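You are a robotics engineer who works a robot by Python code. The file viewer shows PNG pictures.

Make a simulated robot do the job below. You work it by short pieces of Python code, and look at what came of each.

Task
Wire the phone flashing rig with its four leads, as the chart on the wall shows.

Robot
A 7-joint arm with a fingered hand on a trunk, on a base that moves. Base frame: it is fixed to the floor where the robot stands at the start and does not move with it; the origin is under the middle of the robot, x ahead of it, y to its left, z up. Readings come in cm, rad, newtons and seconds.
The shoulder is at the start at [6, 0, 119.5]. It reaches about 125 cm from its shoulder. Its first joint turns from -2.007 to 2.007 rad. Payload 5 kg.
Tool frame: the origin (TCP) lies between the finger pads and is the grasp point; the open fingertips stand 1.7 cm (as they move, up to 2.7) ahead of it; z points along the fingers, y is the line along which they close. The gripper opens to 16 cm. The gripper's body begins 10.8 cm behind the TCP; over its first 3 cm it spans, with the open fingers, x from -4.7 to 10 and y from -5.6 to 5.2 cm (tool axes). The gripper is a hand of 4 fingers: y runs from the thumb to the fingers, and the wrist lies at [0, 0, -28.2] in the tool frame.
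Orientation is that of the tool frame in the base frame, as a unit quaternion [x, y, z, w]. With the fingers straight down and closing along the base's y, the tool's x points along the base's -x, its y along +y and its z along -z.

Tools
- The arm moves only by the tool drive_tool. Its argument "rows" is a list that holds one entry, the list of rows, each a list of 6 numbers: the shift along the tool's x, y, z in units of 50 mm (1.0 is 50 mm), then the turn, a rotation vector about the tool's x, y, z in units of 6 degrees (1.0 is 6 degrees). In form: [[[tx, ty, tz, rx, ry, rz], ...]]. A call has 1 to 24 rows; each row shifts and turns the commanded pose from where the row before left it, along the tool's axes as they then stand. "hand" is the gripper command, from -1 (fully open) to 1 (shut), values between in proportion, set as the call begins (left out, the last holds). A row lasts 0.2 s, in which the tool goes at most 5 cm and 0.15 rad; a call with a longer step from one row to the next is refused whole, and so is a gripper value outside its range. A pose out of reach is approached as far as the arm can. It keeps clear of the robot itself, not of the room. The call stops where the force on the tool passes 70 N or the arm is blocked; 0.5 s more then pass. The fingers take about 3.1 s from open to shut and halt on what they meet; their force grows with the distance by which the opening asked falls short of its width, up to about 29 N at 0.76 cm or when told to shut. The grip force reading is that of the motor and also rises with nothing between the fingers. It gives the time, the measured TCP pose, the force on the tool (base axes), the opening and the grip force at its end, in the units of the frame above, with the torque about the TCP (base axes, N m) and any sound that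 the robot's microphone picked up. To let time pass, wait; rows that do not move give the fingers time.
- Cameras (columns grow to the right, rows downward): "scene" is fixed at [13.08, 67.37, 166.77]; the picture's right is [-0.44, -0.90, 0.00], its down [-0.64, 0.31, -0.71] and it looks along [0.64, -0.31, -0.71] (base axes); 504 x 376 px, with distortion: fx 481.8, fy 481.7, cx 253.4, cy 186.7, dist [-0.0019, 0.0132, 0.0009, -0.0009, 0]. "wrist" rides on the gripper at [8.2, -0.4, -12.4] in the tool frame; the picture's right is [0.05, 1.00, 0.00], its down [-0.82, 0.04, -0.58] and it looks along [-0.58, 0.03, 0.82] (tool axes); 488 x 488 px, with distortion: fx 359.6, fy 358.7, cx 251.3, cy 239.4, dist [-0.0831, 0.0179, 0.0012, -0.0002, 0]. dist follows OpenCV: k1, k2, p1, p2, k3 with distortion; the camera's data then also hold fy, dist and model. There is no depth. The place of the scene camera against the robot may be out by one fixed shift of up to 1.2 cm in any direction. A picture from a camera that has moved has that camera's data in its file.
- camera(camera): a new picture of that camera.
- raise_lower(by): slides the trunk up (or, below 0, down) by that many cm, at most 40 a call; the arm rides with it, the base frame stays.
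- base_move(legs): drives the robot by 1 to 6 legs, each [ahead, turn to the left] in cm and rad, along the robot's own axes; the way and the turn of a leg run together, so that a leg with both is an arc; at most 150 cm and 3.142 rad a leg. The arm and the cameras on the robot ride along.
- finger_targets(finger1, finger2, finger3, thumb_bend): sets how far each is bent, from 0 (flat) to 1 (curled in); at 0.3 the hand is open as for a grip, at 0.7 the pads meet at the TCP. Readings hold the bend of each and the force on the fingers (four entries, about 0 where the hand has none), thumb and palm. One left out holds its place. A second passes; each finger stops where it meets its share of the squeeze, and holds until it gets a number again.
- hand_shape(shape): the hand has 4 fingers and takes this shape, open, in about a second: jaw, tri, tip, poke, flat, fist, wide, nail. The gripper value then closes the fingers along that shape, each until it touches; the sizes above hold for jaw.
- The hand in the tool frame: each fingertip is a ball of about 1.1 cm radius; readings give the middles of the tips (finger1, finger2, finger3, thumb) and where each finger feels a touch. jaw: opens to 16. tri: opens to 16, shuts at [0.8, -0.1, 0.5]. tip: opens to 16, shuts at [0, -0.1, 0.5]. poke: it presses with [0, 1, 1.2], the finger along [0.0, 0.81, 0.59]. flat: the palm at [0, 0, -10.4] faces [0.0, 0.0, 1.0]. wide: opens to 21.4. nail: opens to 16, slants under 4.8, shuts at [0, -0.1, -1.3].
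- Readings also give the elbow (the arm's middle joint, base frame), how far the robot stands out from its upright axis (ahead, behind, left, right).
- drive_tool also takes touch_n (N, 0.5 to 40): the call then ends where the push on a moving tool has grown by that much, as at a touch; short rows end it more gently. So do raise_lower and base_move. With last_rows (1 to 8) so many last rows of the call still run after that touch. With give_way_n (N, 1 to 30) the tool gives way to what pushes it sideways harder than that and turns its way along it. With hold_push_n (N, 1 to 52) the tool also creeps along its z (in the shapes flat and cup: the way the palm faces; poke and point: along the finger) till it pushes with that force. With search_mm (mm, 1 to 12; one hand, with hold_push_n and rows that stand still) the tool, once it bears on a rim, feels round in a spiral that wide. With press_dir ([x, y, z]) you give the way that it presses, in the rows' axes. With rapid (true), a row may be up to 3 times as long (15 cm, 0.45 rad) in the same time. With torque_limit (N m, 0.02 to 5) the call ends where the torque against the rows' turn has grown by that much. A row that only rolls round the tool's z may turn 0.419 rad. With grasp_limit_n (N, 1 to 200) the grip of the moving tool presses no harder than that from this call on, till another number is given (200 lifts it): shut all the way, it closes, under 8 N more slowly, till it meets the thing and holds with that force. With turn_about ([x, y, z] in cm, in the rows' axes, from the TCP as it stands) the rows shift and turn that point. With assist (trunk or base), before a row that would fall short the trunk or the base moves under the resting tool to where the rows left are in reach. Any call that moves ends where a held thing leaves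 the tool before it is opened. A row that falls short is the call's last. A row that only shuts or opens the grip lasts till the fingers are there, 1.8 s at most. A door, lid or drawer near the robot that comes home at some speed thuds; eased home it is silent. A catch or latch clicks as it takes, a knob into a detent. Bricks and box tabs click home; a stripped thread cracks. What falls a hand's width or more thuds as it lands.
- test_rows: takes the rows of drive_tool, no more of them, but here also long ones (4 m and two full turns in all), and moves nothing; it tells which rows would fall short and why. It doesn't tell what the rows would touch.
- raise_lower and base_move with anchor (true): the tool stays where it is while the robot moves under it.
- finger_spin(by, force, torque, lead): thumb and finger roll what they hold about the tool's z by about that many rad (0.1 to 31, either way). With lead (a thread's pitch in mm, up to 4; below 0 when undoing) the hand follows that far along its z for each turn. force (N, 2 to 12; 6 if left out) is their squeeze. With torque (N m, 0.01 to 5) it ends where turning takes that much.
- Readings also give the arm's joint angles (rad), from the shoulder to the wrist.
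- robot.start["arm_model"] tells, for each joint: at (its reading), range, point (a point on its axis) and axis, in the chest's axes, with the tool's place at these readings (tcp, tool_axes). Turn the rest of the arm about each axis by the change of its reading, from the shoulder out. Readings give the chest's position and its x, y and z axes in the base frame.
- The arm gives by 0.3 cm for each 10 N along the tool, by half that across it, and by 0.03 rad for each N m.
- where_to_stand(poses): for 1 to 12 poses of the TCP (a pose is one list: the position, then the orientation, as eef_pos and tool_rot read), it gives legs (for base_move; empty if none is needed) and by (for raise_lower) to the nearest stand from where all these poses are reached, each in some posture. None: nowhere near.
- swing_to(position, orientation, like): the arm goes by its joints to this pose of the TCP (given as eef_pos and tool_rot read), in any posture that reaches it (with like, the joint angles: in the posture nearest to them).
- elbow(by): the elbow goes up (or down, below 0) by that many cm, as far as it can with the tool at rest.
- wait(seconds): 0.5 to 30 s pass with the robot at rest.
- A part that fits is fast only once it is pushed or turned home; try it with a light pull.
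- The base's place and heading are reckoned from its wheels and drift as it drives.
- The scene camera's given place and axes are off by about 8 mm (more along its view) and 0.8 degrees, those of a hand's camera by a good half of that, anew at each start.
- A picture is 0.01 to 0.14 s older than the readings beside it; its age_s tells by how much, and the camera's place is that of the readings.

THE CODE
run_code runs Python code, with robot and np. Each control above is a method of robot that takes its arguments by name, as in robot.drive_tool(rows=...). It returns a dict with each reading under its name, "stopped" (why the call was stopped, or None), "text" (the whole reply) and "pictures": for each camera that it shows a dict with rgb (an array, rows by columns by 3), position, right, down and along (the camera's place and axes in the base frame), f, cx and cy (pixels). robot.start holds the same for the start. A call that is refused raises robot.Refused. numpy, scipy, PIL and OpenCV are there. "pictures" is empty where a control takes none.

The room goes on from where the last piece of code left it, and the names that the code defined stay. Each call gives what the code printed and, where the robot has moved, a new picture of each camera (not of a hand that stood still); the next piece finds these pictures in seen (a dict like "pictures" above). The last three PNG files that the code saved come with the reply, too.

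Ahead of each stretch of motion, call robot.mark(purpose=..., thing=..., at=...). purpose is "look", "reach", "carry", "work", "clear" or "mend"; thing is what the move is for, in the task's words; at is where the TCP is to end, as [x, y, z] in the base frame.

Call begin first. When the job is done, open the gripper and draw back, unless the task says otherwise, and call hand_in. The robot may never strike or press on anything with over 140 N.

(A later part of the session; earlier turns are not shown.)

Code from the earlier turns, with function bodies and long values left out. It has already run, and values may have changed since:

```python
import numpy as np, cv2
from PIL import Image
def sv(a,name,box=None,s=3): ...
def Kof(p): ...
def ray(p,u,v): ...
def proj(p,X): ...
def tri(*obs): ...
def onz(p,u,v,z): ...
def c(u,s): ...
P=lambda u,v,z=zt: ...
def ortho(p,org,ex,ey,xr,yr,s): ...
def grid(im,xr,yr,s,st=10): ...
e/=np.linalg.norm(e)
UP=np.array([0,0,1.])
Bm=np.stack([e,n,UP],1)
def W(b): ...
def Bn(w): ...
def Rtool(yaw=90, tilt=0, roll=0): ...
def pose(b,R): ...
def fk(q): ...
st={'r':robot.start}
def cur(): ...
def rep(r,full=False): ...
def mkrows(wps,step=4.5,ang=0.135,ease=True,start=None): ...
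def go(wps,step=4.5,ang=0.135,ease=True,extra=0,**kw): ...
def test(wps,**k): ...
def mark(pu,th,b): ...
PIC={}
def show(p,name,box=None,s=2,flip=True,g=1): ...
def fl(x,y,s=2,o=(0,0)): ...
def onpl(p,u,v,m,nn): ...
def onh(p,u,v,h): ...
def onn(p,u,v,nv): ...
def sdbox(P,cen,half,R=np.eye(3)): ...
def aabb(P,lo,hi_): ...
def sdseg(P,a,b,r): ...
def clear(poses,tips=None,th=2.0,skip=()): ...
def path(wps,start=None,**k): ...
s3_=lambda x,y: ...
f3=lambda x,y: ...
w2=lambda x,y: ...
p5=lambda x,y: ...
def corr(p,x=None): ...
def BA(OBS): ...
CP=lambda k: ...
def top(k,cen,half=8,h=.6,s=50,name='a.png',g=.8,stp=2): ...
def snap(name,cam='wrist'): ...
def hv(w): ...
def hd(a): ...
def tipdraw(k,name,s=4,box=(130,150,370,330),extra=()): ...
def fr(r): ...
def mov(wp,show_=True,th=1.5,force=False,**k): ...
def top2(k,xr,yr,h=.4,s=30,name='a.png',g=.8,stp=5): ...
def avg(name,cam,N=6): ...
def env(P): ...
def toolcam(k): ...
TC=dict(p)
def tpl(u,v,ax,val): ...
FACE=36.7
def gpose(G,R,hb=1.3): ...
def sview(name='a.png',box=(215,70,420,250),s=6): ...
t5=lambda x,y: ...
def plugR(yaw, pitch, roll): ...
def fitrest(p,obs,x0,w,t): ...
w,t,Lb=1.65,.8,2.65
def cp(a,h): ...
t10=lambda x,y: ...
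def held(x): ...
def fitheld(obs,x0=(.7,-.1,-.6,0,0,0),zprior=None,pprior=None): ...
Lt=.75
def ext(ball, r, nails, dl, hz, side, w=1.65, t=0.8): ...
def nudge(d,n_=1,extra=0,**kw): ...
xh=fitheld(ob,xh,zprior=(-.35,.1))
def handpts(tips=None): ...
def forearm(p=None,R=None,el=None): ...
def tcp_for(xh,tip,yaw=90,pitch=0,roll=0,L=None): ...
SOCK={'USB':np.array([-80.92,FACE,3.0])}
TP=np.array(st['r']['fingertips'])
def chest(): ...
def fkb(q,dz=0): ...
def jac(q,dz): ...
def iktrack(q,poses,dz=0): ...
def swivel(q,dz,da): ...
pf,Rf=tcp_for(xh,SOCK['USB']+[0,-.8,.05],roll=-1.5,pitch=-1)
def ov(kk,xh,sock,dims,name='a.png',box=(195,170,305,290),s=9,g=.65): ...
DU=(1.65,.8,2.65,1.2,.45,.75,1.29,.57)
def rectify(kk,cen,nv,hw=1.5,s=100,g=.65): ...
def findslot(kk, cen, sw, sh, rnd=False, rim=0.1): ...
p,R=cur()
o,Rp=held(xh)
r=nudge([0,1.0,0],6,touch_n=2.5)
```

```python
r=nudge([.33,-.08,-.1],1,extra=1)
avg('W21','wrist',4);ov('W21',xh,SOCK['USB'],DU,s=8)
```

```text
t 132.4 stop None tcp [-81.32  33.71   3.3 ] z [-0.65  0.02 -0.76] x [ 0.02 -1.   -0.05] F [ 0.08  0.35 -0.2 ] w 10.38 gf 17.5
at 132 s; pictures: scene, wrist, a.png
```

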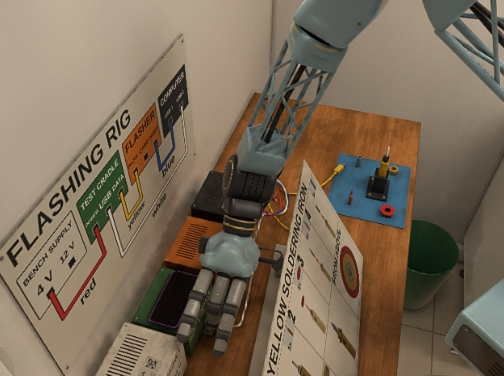

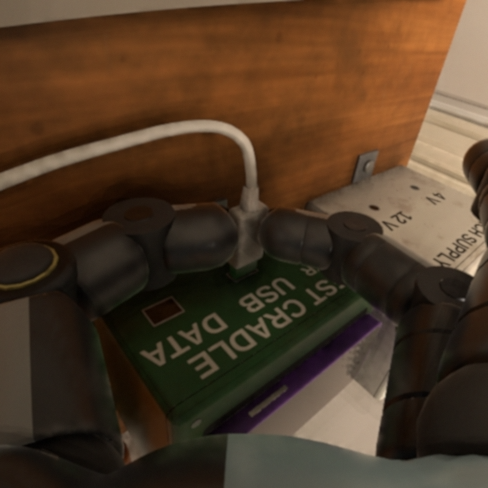

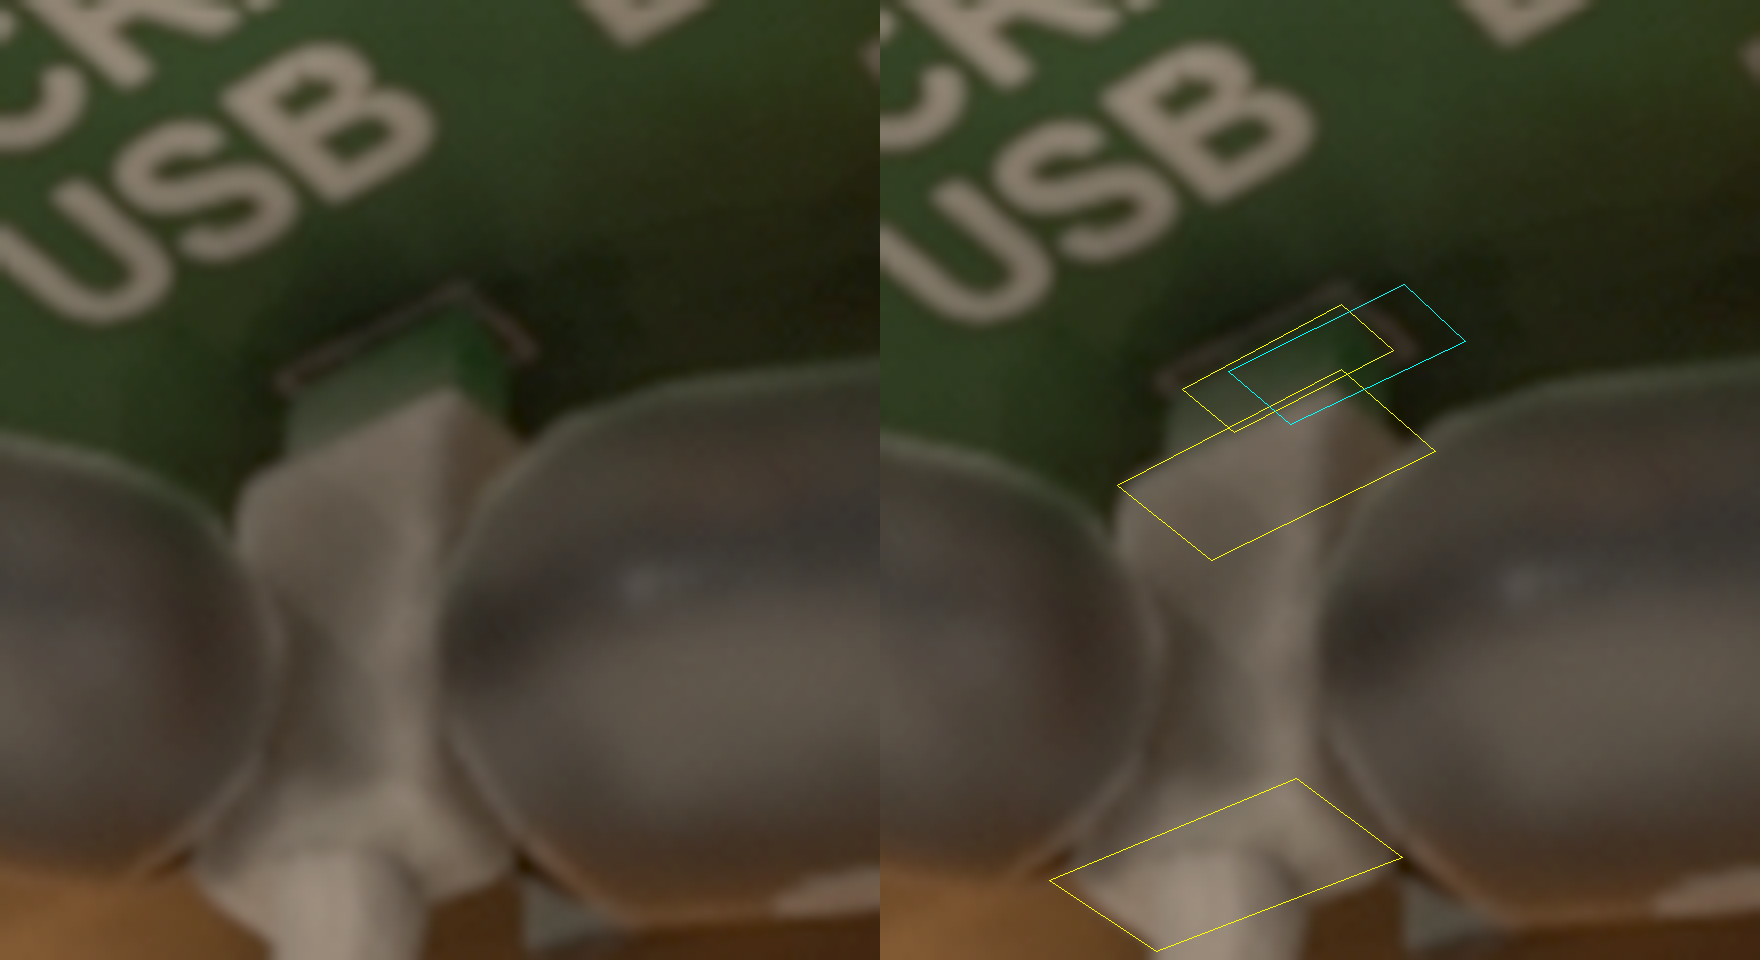

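```python
r=nudge([0,.3,-.07],2,touch_n=10)
if not r['stopped']: r=nudge([0,1.0,0],5,touch_n=10)
fr(r);print(r['text'])
avg('W22','wrist',4);ov('W22',xh,SOCK['USB'],DU,s=8)
```

```text
t 133.2 stop None tcp [-81.32  33.9    3.04] z [-0.65  0.02 -0.76] x [ 0.02 -1.   -0.05] F [ 0.77 -2.15  0.9 ] w 10.41 gf 19.7
t 134.4 stop None tcp [-81.4   34.79   3.05] z [-0.65  0.02 -0.76] x [ 0.02 -1.   -0.05] F [-0.74 -9.95 -0.4 ] w 10.41 gf 18.8
heard snap
tips [0.04, 1.44, -1.04] [0.02, -1.55, -1.52] bend [0.25, 0.73, 0.03, 0.59] ff [0.0, 20.2, 0.0, 0.0, 17.6, 0.0] touch [None, [-0.05, 0.78, -0.09], None, [-0.13, -0.81, -0.75]] T [ 0.07 -0.    0.  ]
t: 134.4
eef_pos: [58.56, 53.35, 82.98]
tool_rot: [-0.391, 0.851, 0.327, -0.123]
contact_force: [-7.3, -6.8, -0.4]
torque: [0.05, -0.05, 0.0]
grip_width: 10.41
finger_force: 18.8
shape: fingers
bend: [0.25, 0.73, 0.03, 0.59]
finger forces: [0.0, 20.2, 0.0, 0.0, 17.6, 0.0]
fingertips: [[3.06, 9.68, 0.31], [0.04, 1.44, -1.04], [-3.02, 12.4, -1.48], [0.02, -1.55, -1.52]]
touch: [-, [-0.05, 0.78, -0.09], -, [-0.13, -0.81, -0.75]]
joint angles: [-0.358, 0.929, 0.201, 1.906, 0.958, 0.684, -2.658]
elbow: [60.82, 23.91, 146.05]
joints allow a turn about the tool's z of: [5.76, -2.094]
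trunk travel left (down, up): [-55.1, 43.9]
robot x, y, heading: [18.37, 1.3, 0.157]
stands out: [65.1, 31.0, 54.8, 35.0]
chest position: [18.22, 1.33, 119.65]
chest axes: [[0.9883, 0.1528, 0.0003], [-0.1528, 0.9883, 0.0001], [-0.0002, -0.0001, 1.0]]
heard: snap
at 134 s; pictures: scene, wrist, a.png
```

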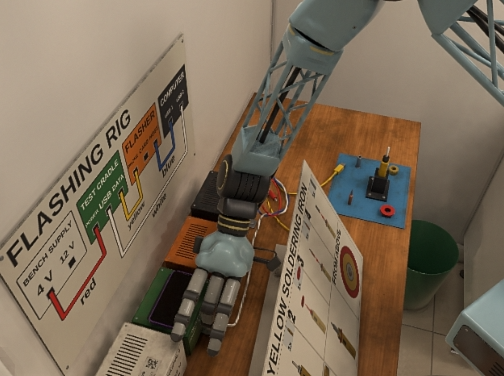

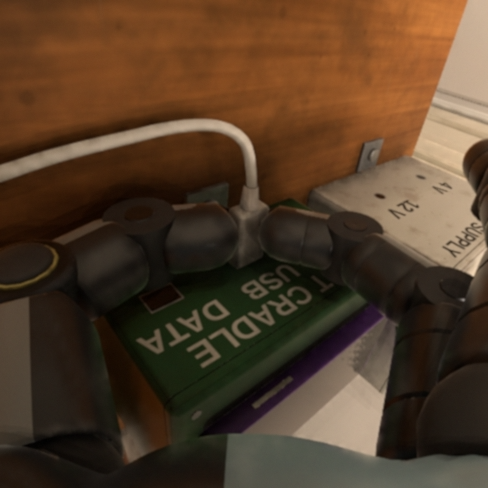

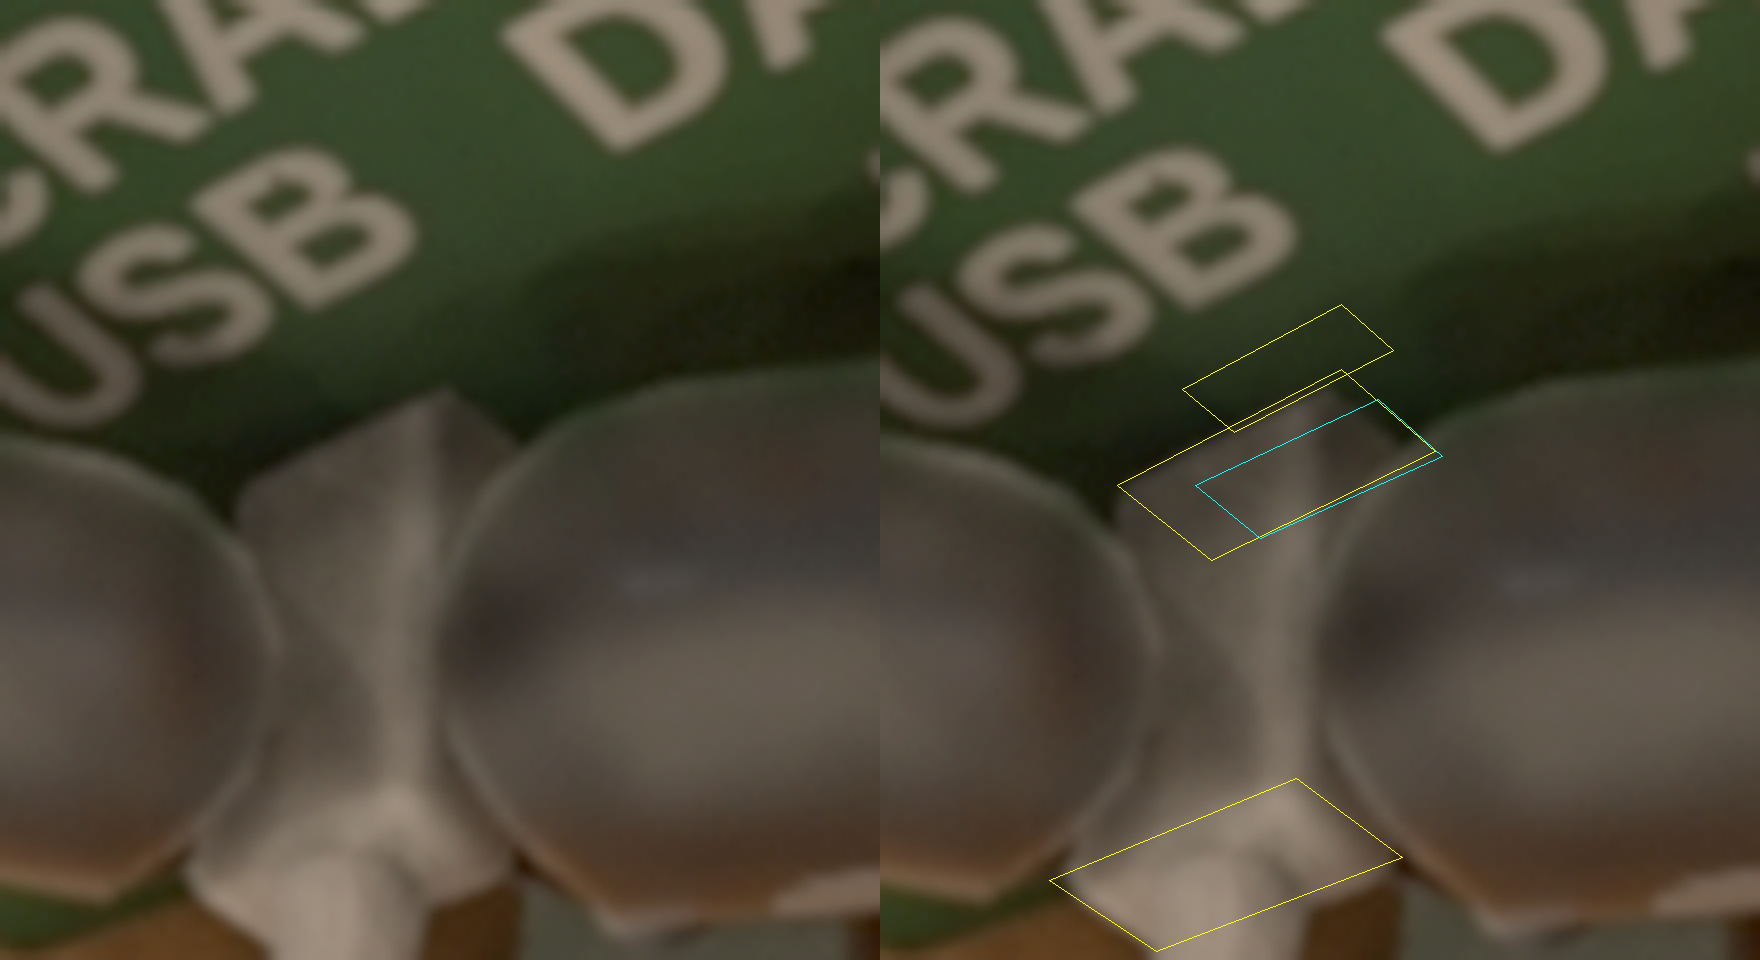

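```python
def mf(r): return np.array(r.get('mean force',r['contact_force']))@Bm
def pulltest(first=.25,lim=2.2):
    r=nudge([0,-first,0],2,extra=2);print('mean',mf(r))
    for _ in range(4):
        if mf(r)[1]>lim: break
        r=nudge([0,-.08,0],1,extra=2);print('mean',mf(r))
    return r
r=pulltest();fr(r)
snap('W23');ov('W23',xh,SOCK['USB'],DU,s=8)
```

```text
t 135.3 stop None tcp [-81.39  34.79   3.07] z [-0.65  0.02 -0.76] x [ 0.02 -1.   -0.05] F [-1.57 -5.95 -1.5 ] w 10.4 gf 19.3
mean [-2.32 -5.44 -0.7 ]
t 136.0 stop None tcp [-81.4   34.79   3.07] z [-0.65  0.02 -0.76] x [ 0.02 -1.   -0.05] F [-1.96 -1.27 -1.8 ] w 10.4 gf 18.4
mean [-1.7  -2.18 -2.  ]
t 136.7 stop None tcp [-81.38  34.78   3.08] z [-0.65  0.02 -0.76] x [ 0.02 -1.   -0.05] F [-2.11  0.36 -2.1 ] w 10.4 gf 19.0
mean [-1.94  1.15 -1.79]
t 137.4 stop None tcp [-81.39  34.78   3.05] z [-0.65  0.02 -0.76] x [ 0.02 -1.   -0.05] F [-1.58  4.94  0.  ] w 10.4 gf 18.5
mean [-2.    4.22 -0.93]
tips [0.04, 1.44, -1.04] [0.02, -1.55, -1.52] bend [0.25, 0.73, 0.03, 0.59] ff [0.0, 19.9, 0.1, 0.1, 17.4, 0.1] touch [None, [-0.13, 0.76, -0.05], None, [-0.15, -0.74, -0.64]] T [-0.01 -0.01  0.05]
at 137 s; pictures: scene, wrist, a.png
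```

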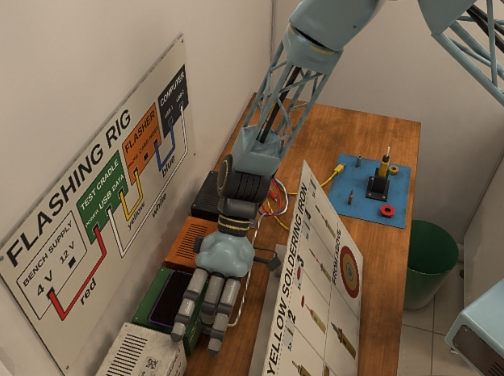

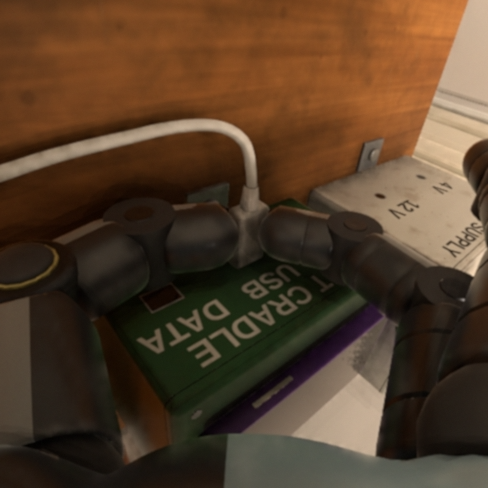

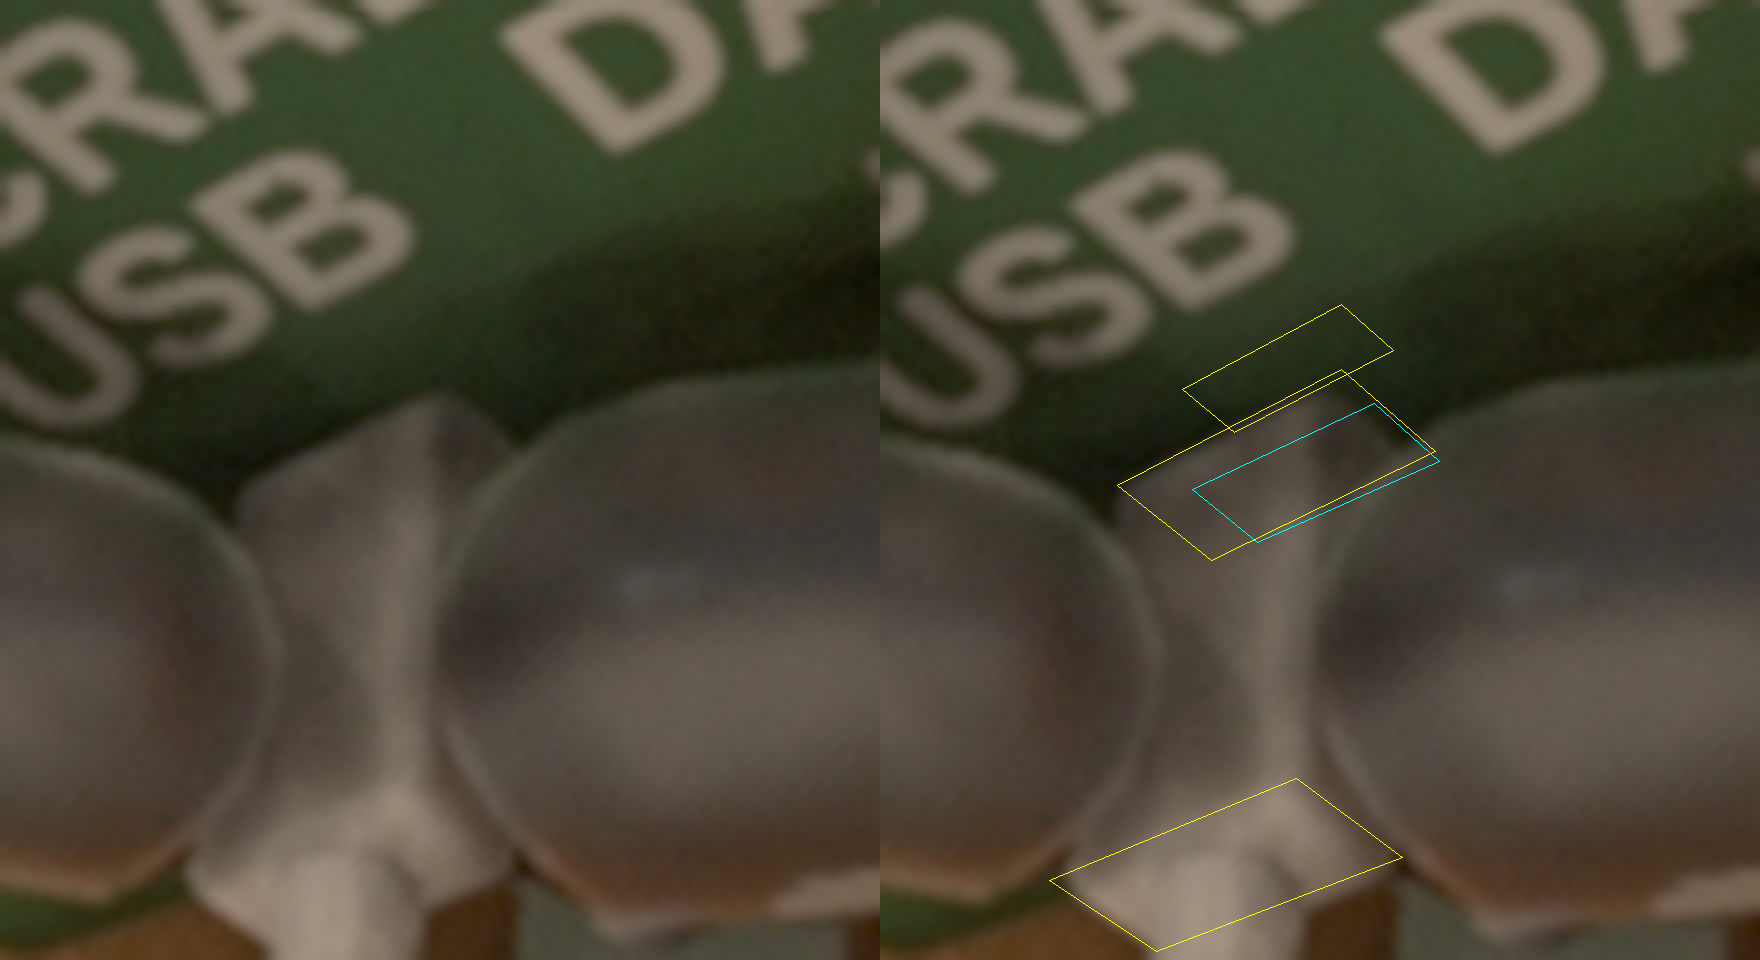

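```python
mark('clear','white lead',(-44,32,18))
r=nudge([0,.1,0],1,hand=hv(2.2),extra=3);fr(r)
p,R=cur();zb=Bm.T@R[:,2]
wp=[(p-zb*2.5+[0,-.3,0],R),((-76,34.6,10),Rtool(93,-6,22)),((-68,36,15),Rtool(90,-6,6)),((-56,35,18),Rtool(90,-10,0)),((-43,31,19),Rtool(85,-12,0))]
pt=path(wp,step=3,ang=.1);print(clear(pt))
q=np.array(r['joint angles'])
for i in range(0,len(pt),4):
    q=iktrack(q,[pt[i]]);print(i,forearm(*pt[i],fkb(q)[2])[0],q)
```

```text
t 138.7 stop None tcp [-81.29  34.6    3.1 ] z [-0.65  0.02 -0.76] x [ 0.02 -1.   -0.05] F [-0.3  -0.41 -0.4 ] w 2.04 gf 0.1
tips [0.0, 2.18, -1.05] [-0.02, -2.38, -1.38] bend [0.08, 0.7, 0.01, 0.55] ff [0.1, 0.0, 0.0, 0.0, 0.0, 0.1] touch None T [-0.03 -0.03  0.  ]
{'supply': (1.37, 'f3', 0), 'cradle': (0.54, 'th', 0), 'flasher': (0.42, 'th', 0), 'table': (0.44, 'th', 0)}
0 2.1 [-0.35  0.93  0.21  1.91  0.96  0.68 -2.66]
4 2.9 [-0.36  0.89  0.18  1.92  0.93  0.7  -2.63]
8 6.0 [-0.44  0.82  0.09  1.91  0.83  0.73 -2.5 ]
12 9.4 [-0.55  0.78 -0.    1.89  0.71  0.77 -2.34]
16 12.4 [-0.65  0.74 -0.1   1.86  0.59  0.8  -2.21]
20 15.0 [-0.72  0.7  -0.19  1.85  0.5   0.81 -2.1 ]
24 17.1 [-0.77  0.68 -0.27  1.83  0.42  0.82 -2.02]
28 18.4 [-0.78  0.67 -0.32  1.82  0.36  0.84 -1.99]
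32 19.2 [-0.77  0.68 -0.36  1.79  0.32  0.88 -2.  ]
36 19.8 [-0.74  0.68 -0.39  1.77  0.28  0.92 -2.02]
40 19.9 [-0.71  0.69 -0.41  1.75  0.26  0.94 -2.04]
44 20.1 [-0.66  0.7  -0.42  1.73  0.25  0.96 -2.07]
48 20.5 [-0.61  0.7  -0.44  1.72  0.25  0.98 -2.1 ]
52 21.1 [-0.57  0.71 -0.45  1.71  0.25  0.99 -2.13]
at 139 s; pictures: scene, wrist
```

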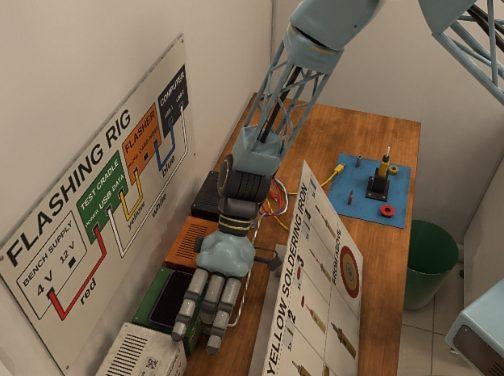

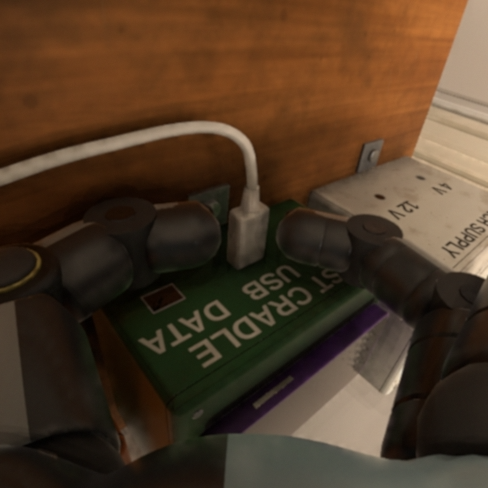

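```python
print([ (np.round(p,2)) for p,R in wp])
r=go(wp,step=3,ang=.1)
rep(st['r'])
import inspect
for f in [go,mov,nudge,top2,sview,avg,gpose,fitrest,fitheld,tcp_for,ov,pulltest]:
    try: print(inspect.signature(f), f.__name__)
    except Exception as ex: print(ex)
```

```text
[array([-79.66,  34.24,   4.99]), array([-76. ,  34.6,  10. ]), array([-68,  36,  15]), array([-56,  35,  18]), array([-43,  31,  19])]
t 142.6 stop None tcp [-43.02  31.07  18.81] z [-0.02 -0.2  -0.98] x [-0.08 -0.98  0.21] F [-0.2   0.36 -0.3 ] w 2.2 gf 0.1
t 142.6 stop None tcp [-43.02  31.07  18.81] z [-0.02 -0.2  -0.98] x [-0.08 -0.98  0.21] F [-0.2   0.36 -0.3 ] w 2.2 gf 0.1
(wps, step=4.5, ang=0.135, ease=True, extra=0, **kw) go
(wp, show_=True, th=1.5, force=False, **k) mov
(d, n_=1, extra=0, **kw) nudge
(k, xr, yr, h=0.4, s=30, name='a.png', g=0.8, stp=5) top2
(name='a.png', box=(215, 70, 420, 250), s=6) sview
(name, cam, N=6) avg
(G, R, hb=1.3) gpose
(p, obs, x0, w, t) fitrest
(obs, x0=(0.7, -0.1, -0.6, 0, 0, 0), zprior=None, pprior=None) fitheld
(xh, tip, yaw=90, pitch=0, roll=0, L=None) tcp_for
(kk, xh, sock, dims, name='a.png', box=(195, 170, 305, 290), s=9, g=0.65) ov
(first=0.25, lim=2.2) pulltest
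at 143 s; pictures: scene, wrist
```

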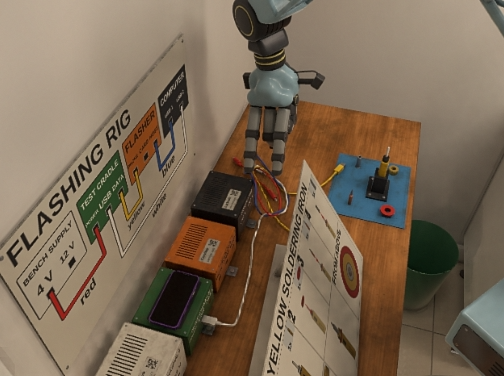

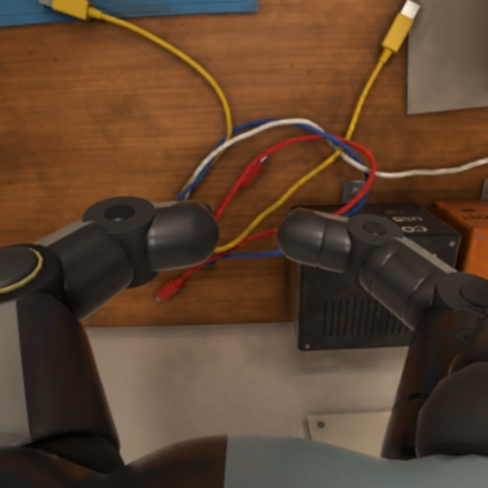

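```python
avg('b1','wrist',6); avg('sb1','scene',6)
top2('b1',(-66,-22),(14,52),h=0.6,s=26,name='a.png')
show(PIC['b1'],'b.png',(130,90,400,330),4)
sview('c.png')
```

```text
at 143 s; pictures: a.png, b.png, c.png
```

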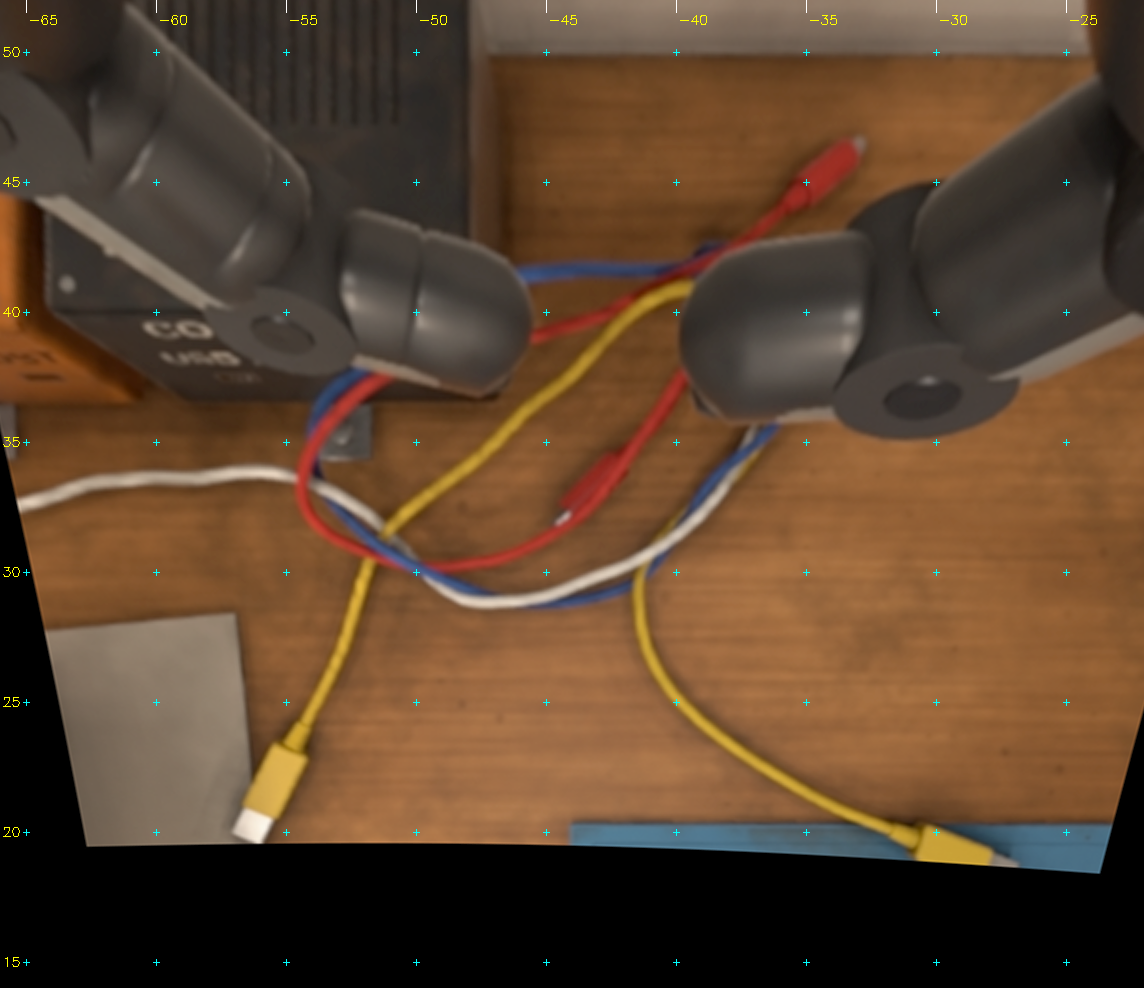

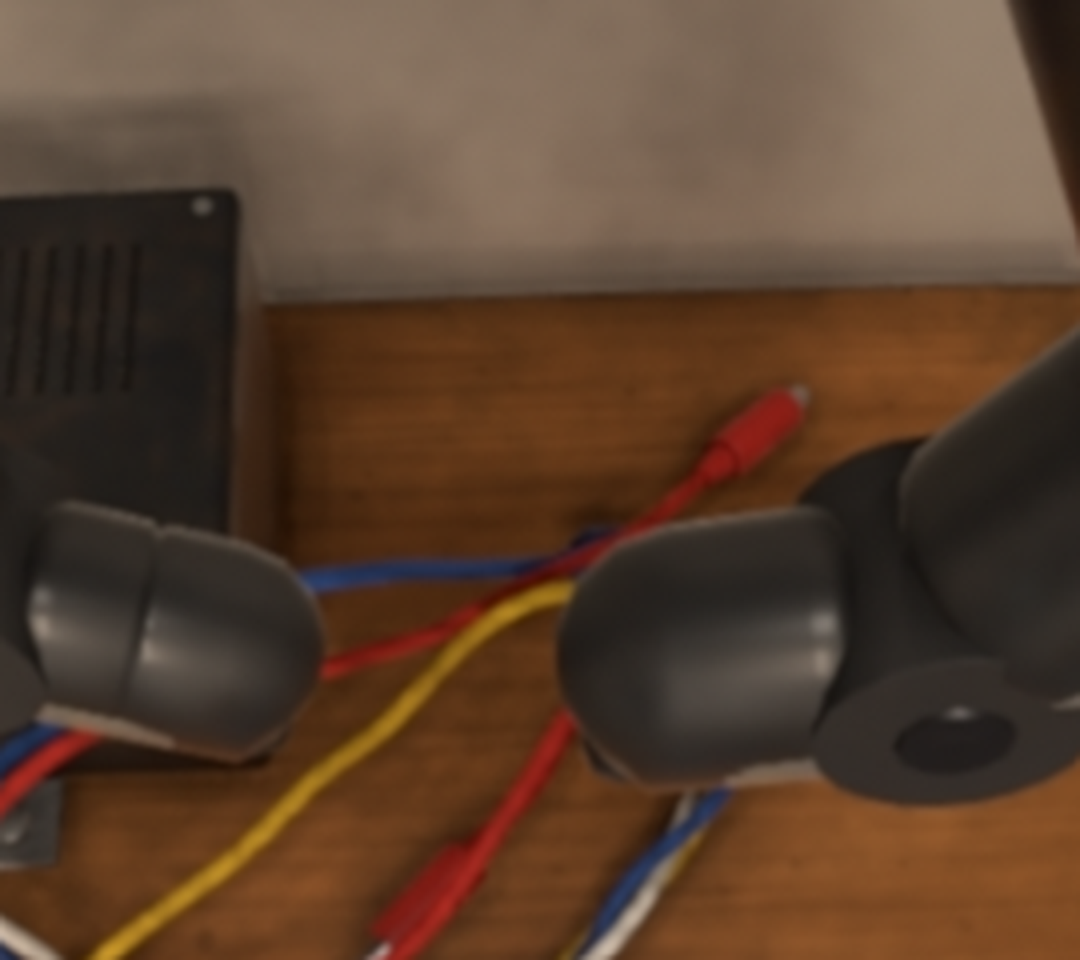

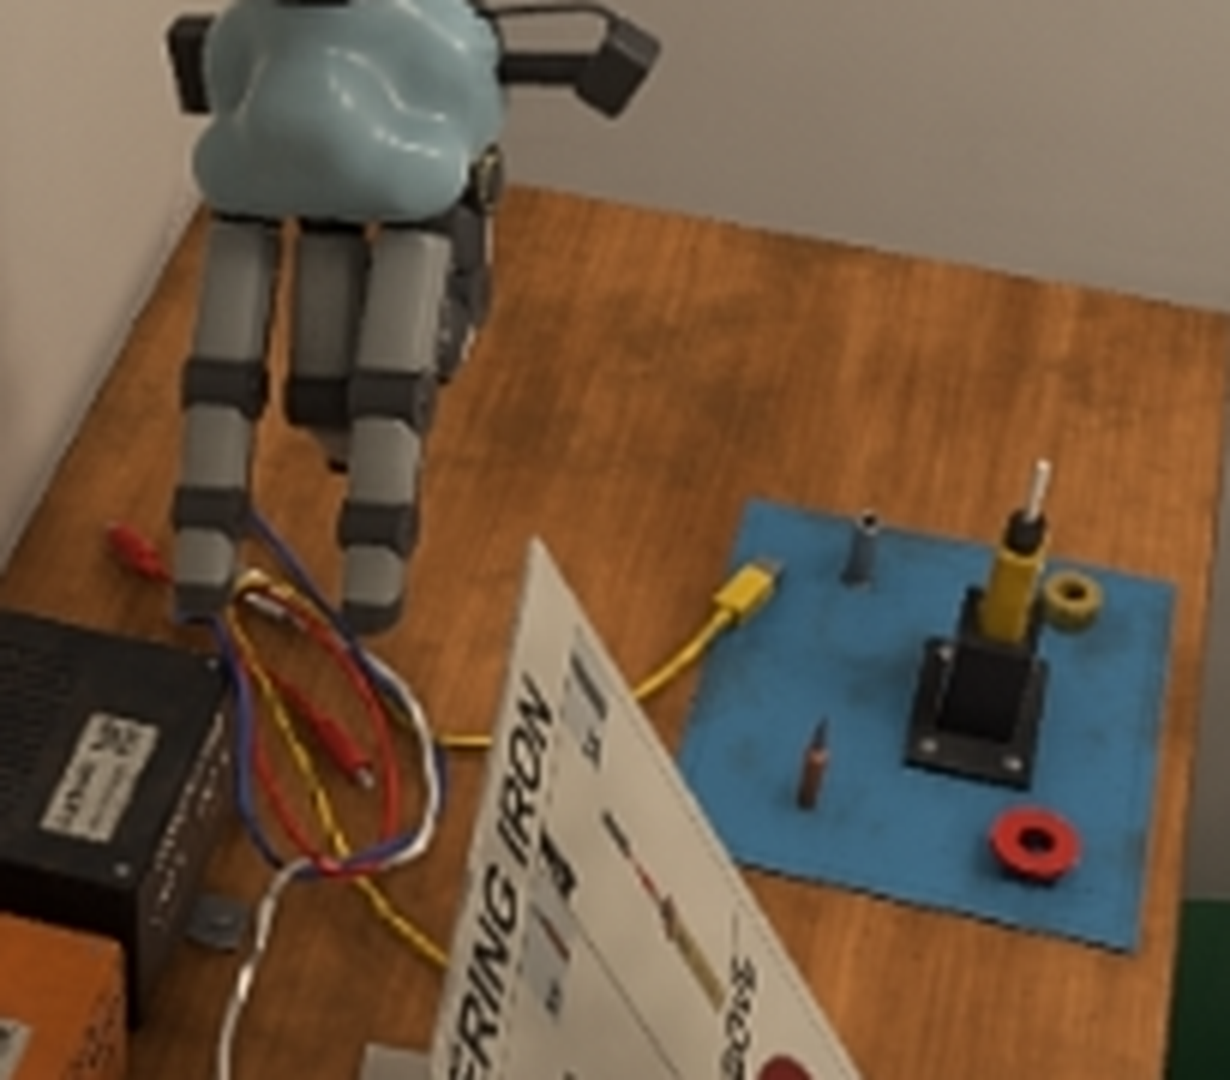

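```python
mark('look','the crossing of the four leads',(-36,37,14))
r=mov([(np.array([-36,37,14.]),Rtool(78,0,0))],step=3,ang=.1,hand=hv(4))
avg('b2','wrist',6); avg('sb2','scene',4)
top2('b2',(-58,-22),(22,50),h=0.8,s=32,name='a.png')
show(PIC['b2'],'b.png',(100,180,380,440),4,g=.8)
sv(PIC['sb2']['rgb'],'c.png',(220,130,320,240),10)
print(st['r']['joints'] if 'joints' in st['r'] else st['r'].keys())
```

```text
clear {}
t 144.2 stop None tcp [-35.87  37.21  14.36] z [ 0. -0. -1.] x [-0.21 -0.98  0.  ] F [-0.19  0.64 -0.4 ] w 3.66 gf 0.1
dict_keys(['stopped', 'text', 't', 'eef_pos', 'tool_rot', 'contact_force', 'torque', 'grip_width', 'finger_force', 'shape', 'bend', 'finger forces', 'fingertips', 'joint angles', 'elbow', "joints allow a turn about the tool's z of", 'trunk travel left (down, up)', 'robot x, y, heading', 'stands out', 'chest position', 'chest axes', 'pictures'])
at 144 s; pictures: scene, wrist, a.png, b.png, c.png
```

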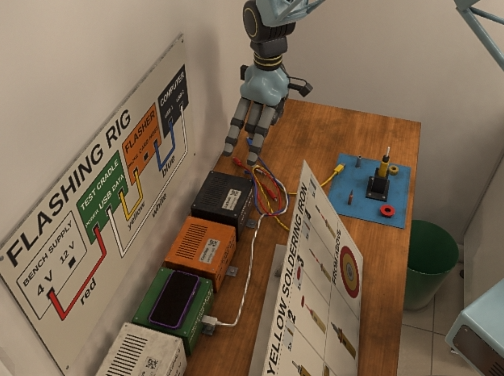

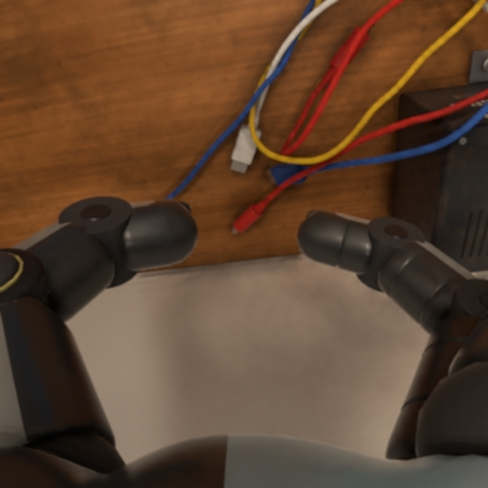

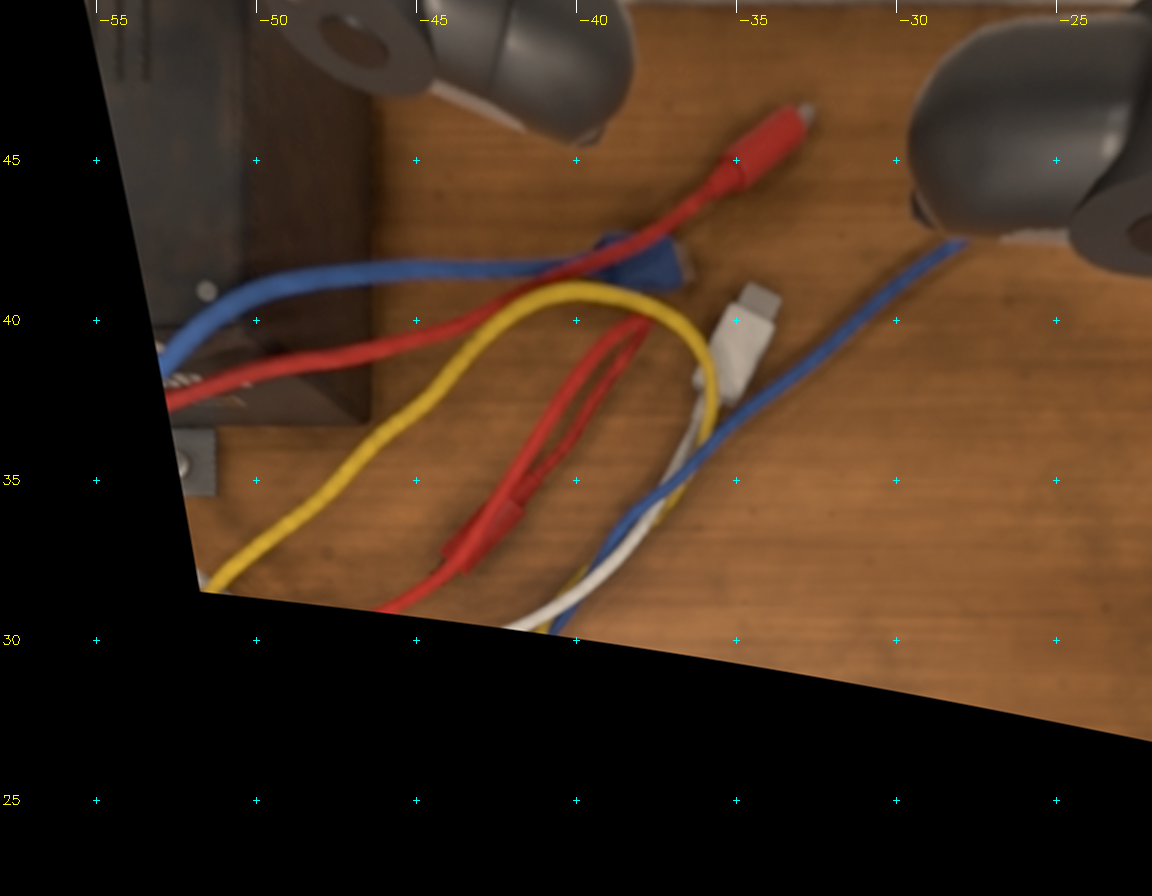

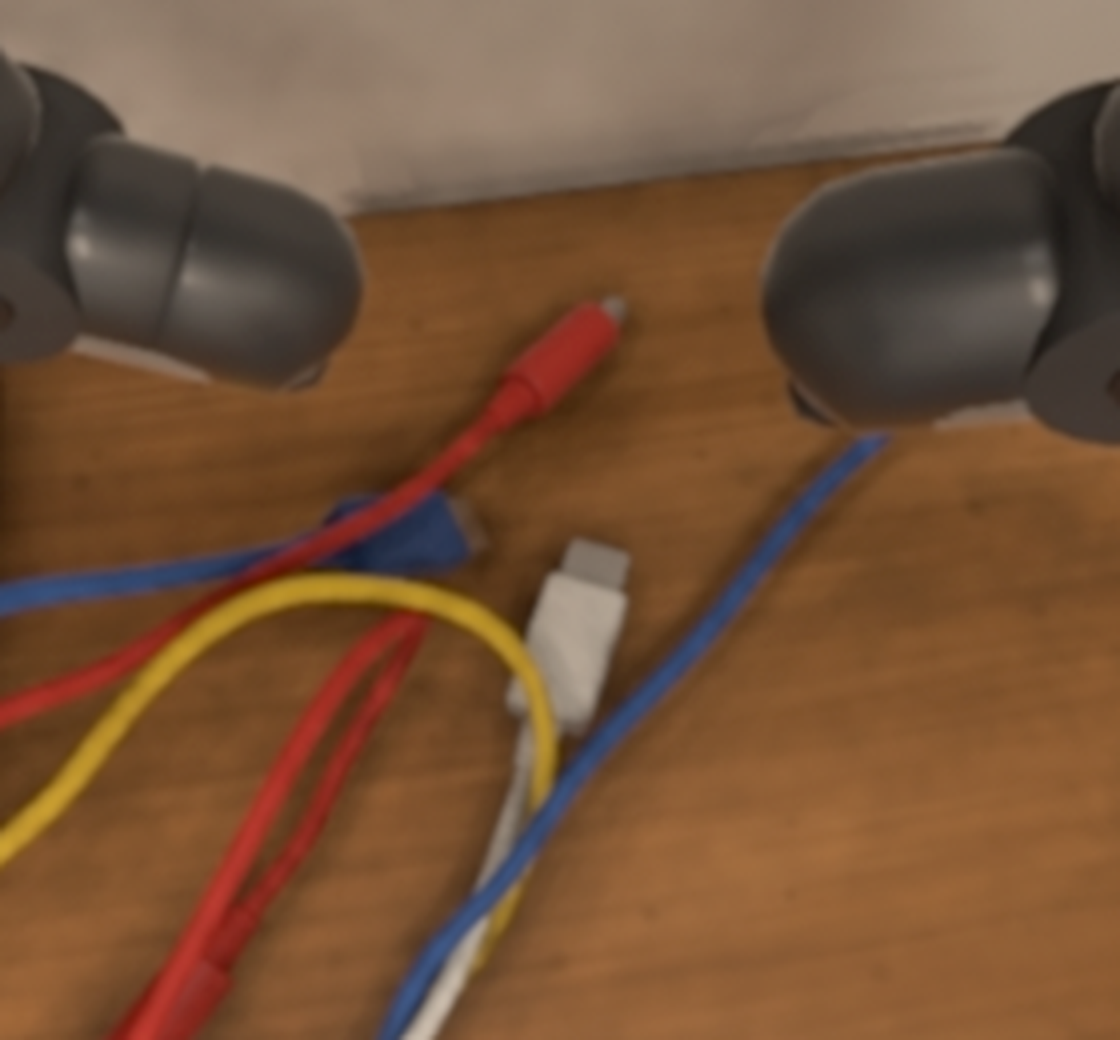

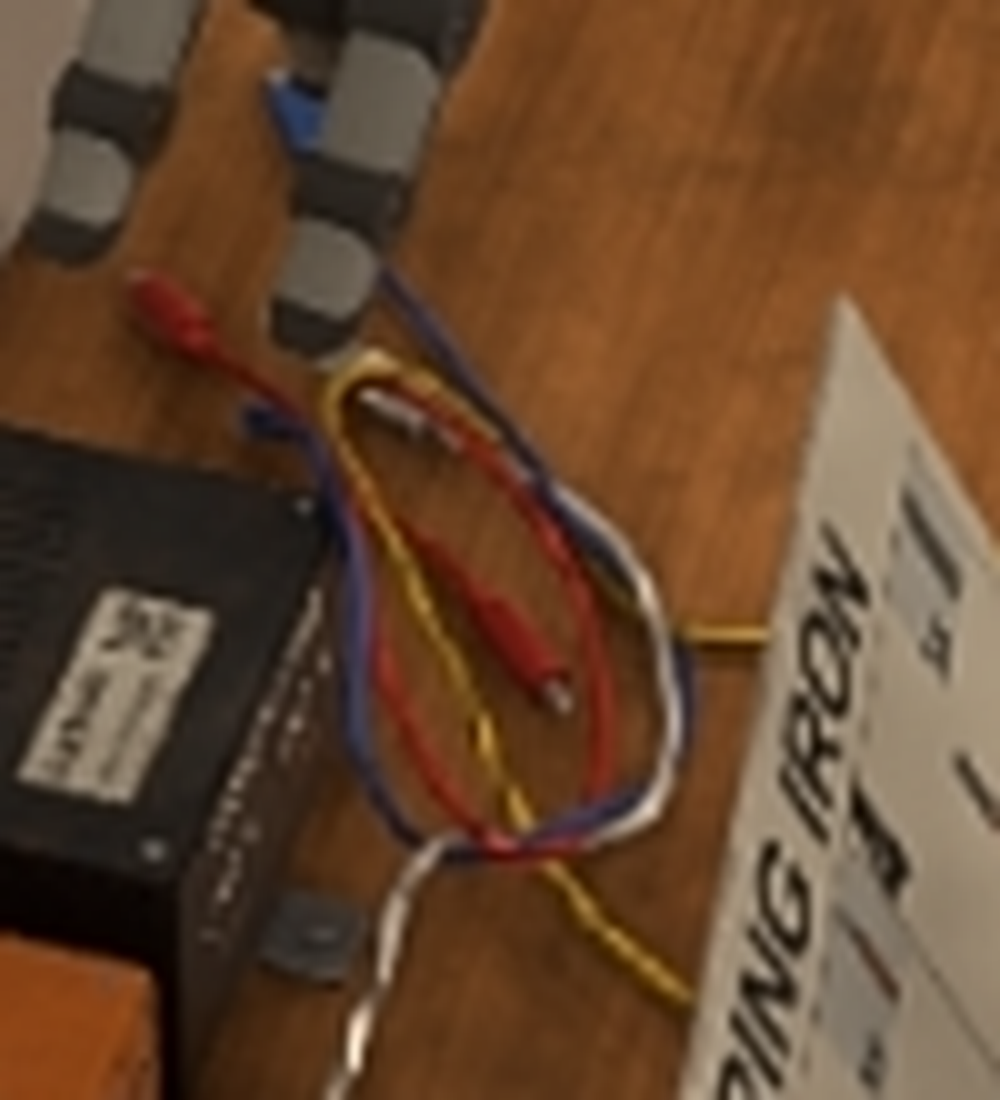

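```python
print(st['r']["joints allow a turn about the tool's z of"],st['r']['joint angles'],Bn(st['r']['elbow']))
print(TP)
sv(PIC['sb2']['rgb'],'c.png',(320,150,365,195),20)
top2('b1',(-36,-22),(14,24),h=0.9,s=70,name='a.png',stp=1)
top2('sb2',(-36,-22),(12,24),h=0.9,s=70,name='b.png',stp=1)
```

```text
[5.585, -1.92] [-0.421, 0.803, -0.391, 1.609, 0.384, 0.806, -2.162] [-60.93  10.99  71.49]
[[ 3.   12.3  -1.4 ]
 [ 0.04  1.44 -1.04]
 [-3.   12.3  -1.4 ]
 [-0.04 -1.7  -1.53]]
at 144 s; pictures: c.png, a.png, b.png
```

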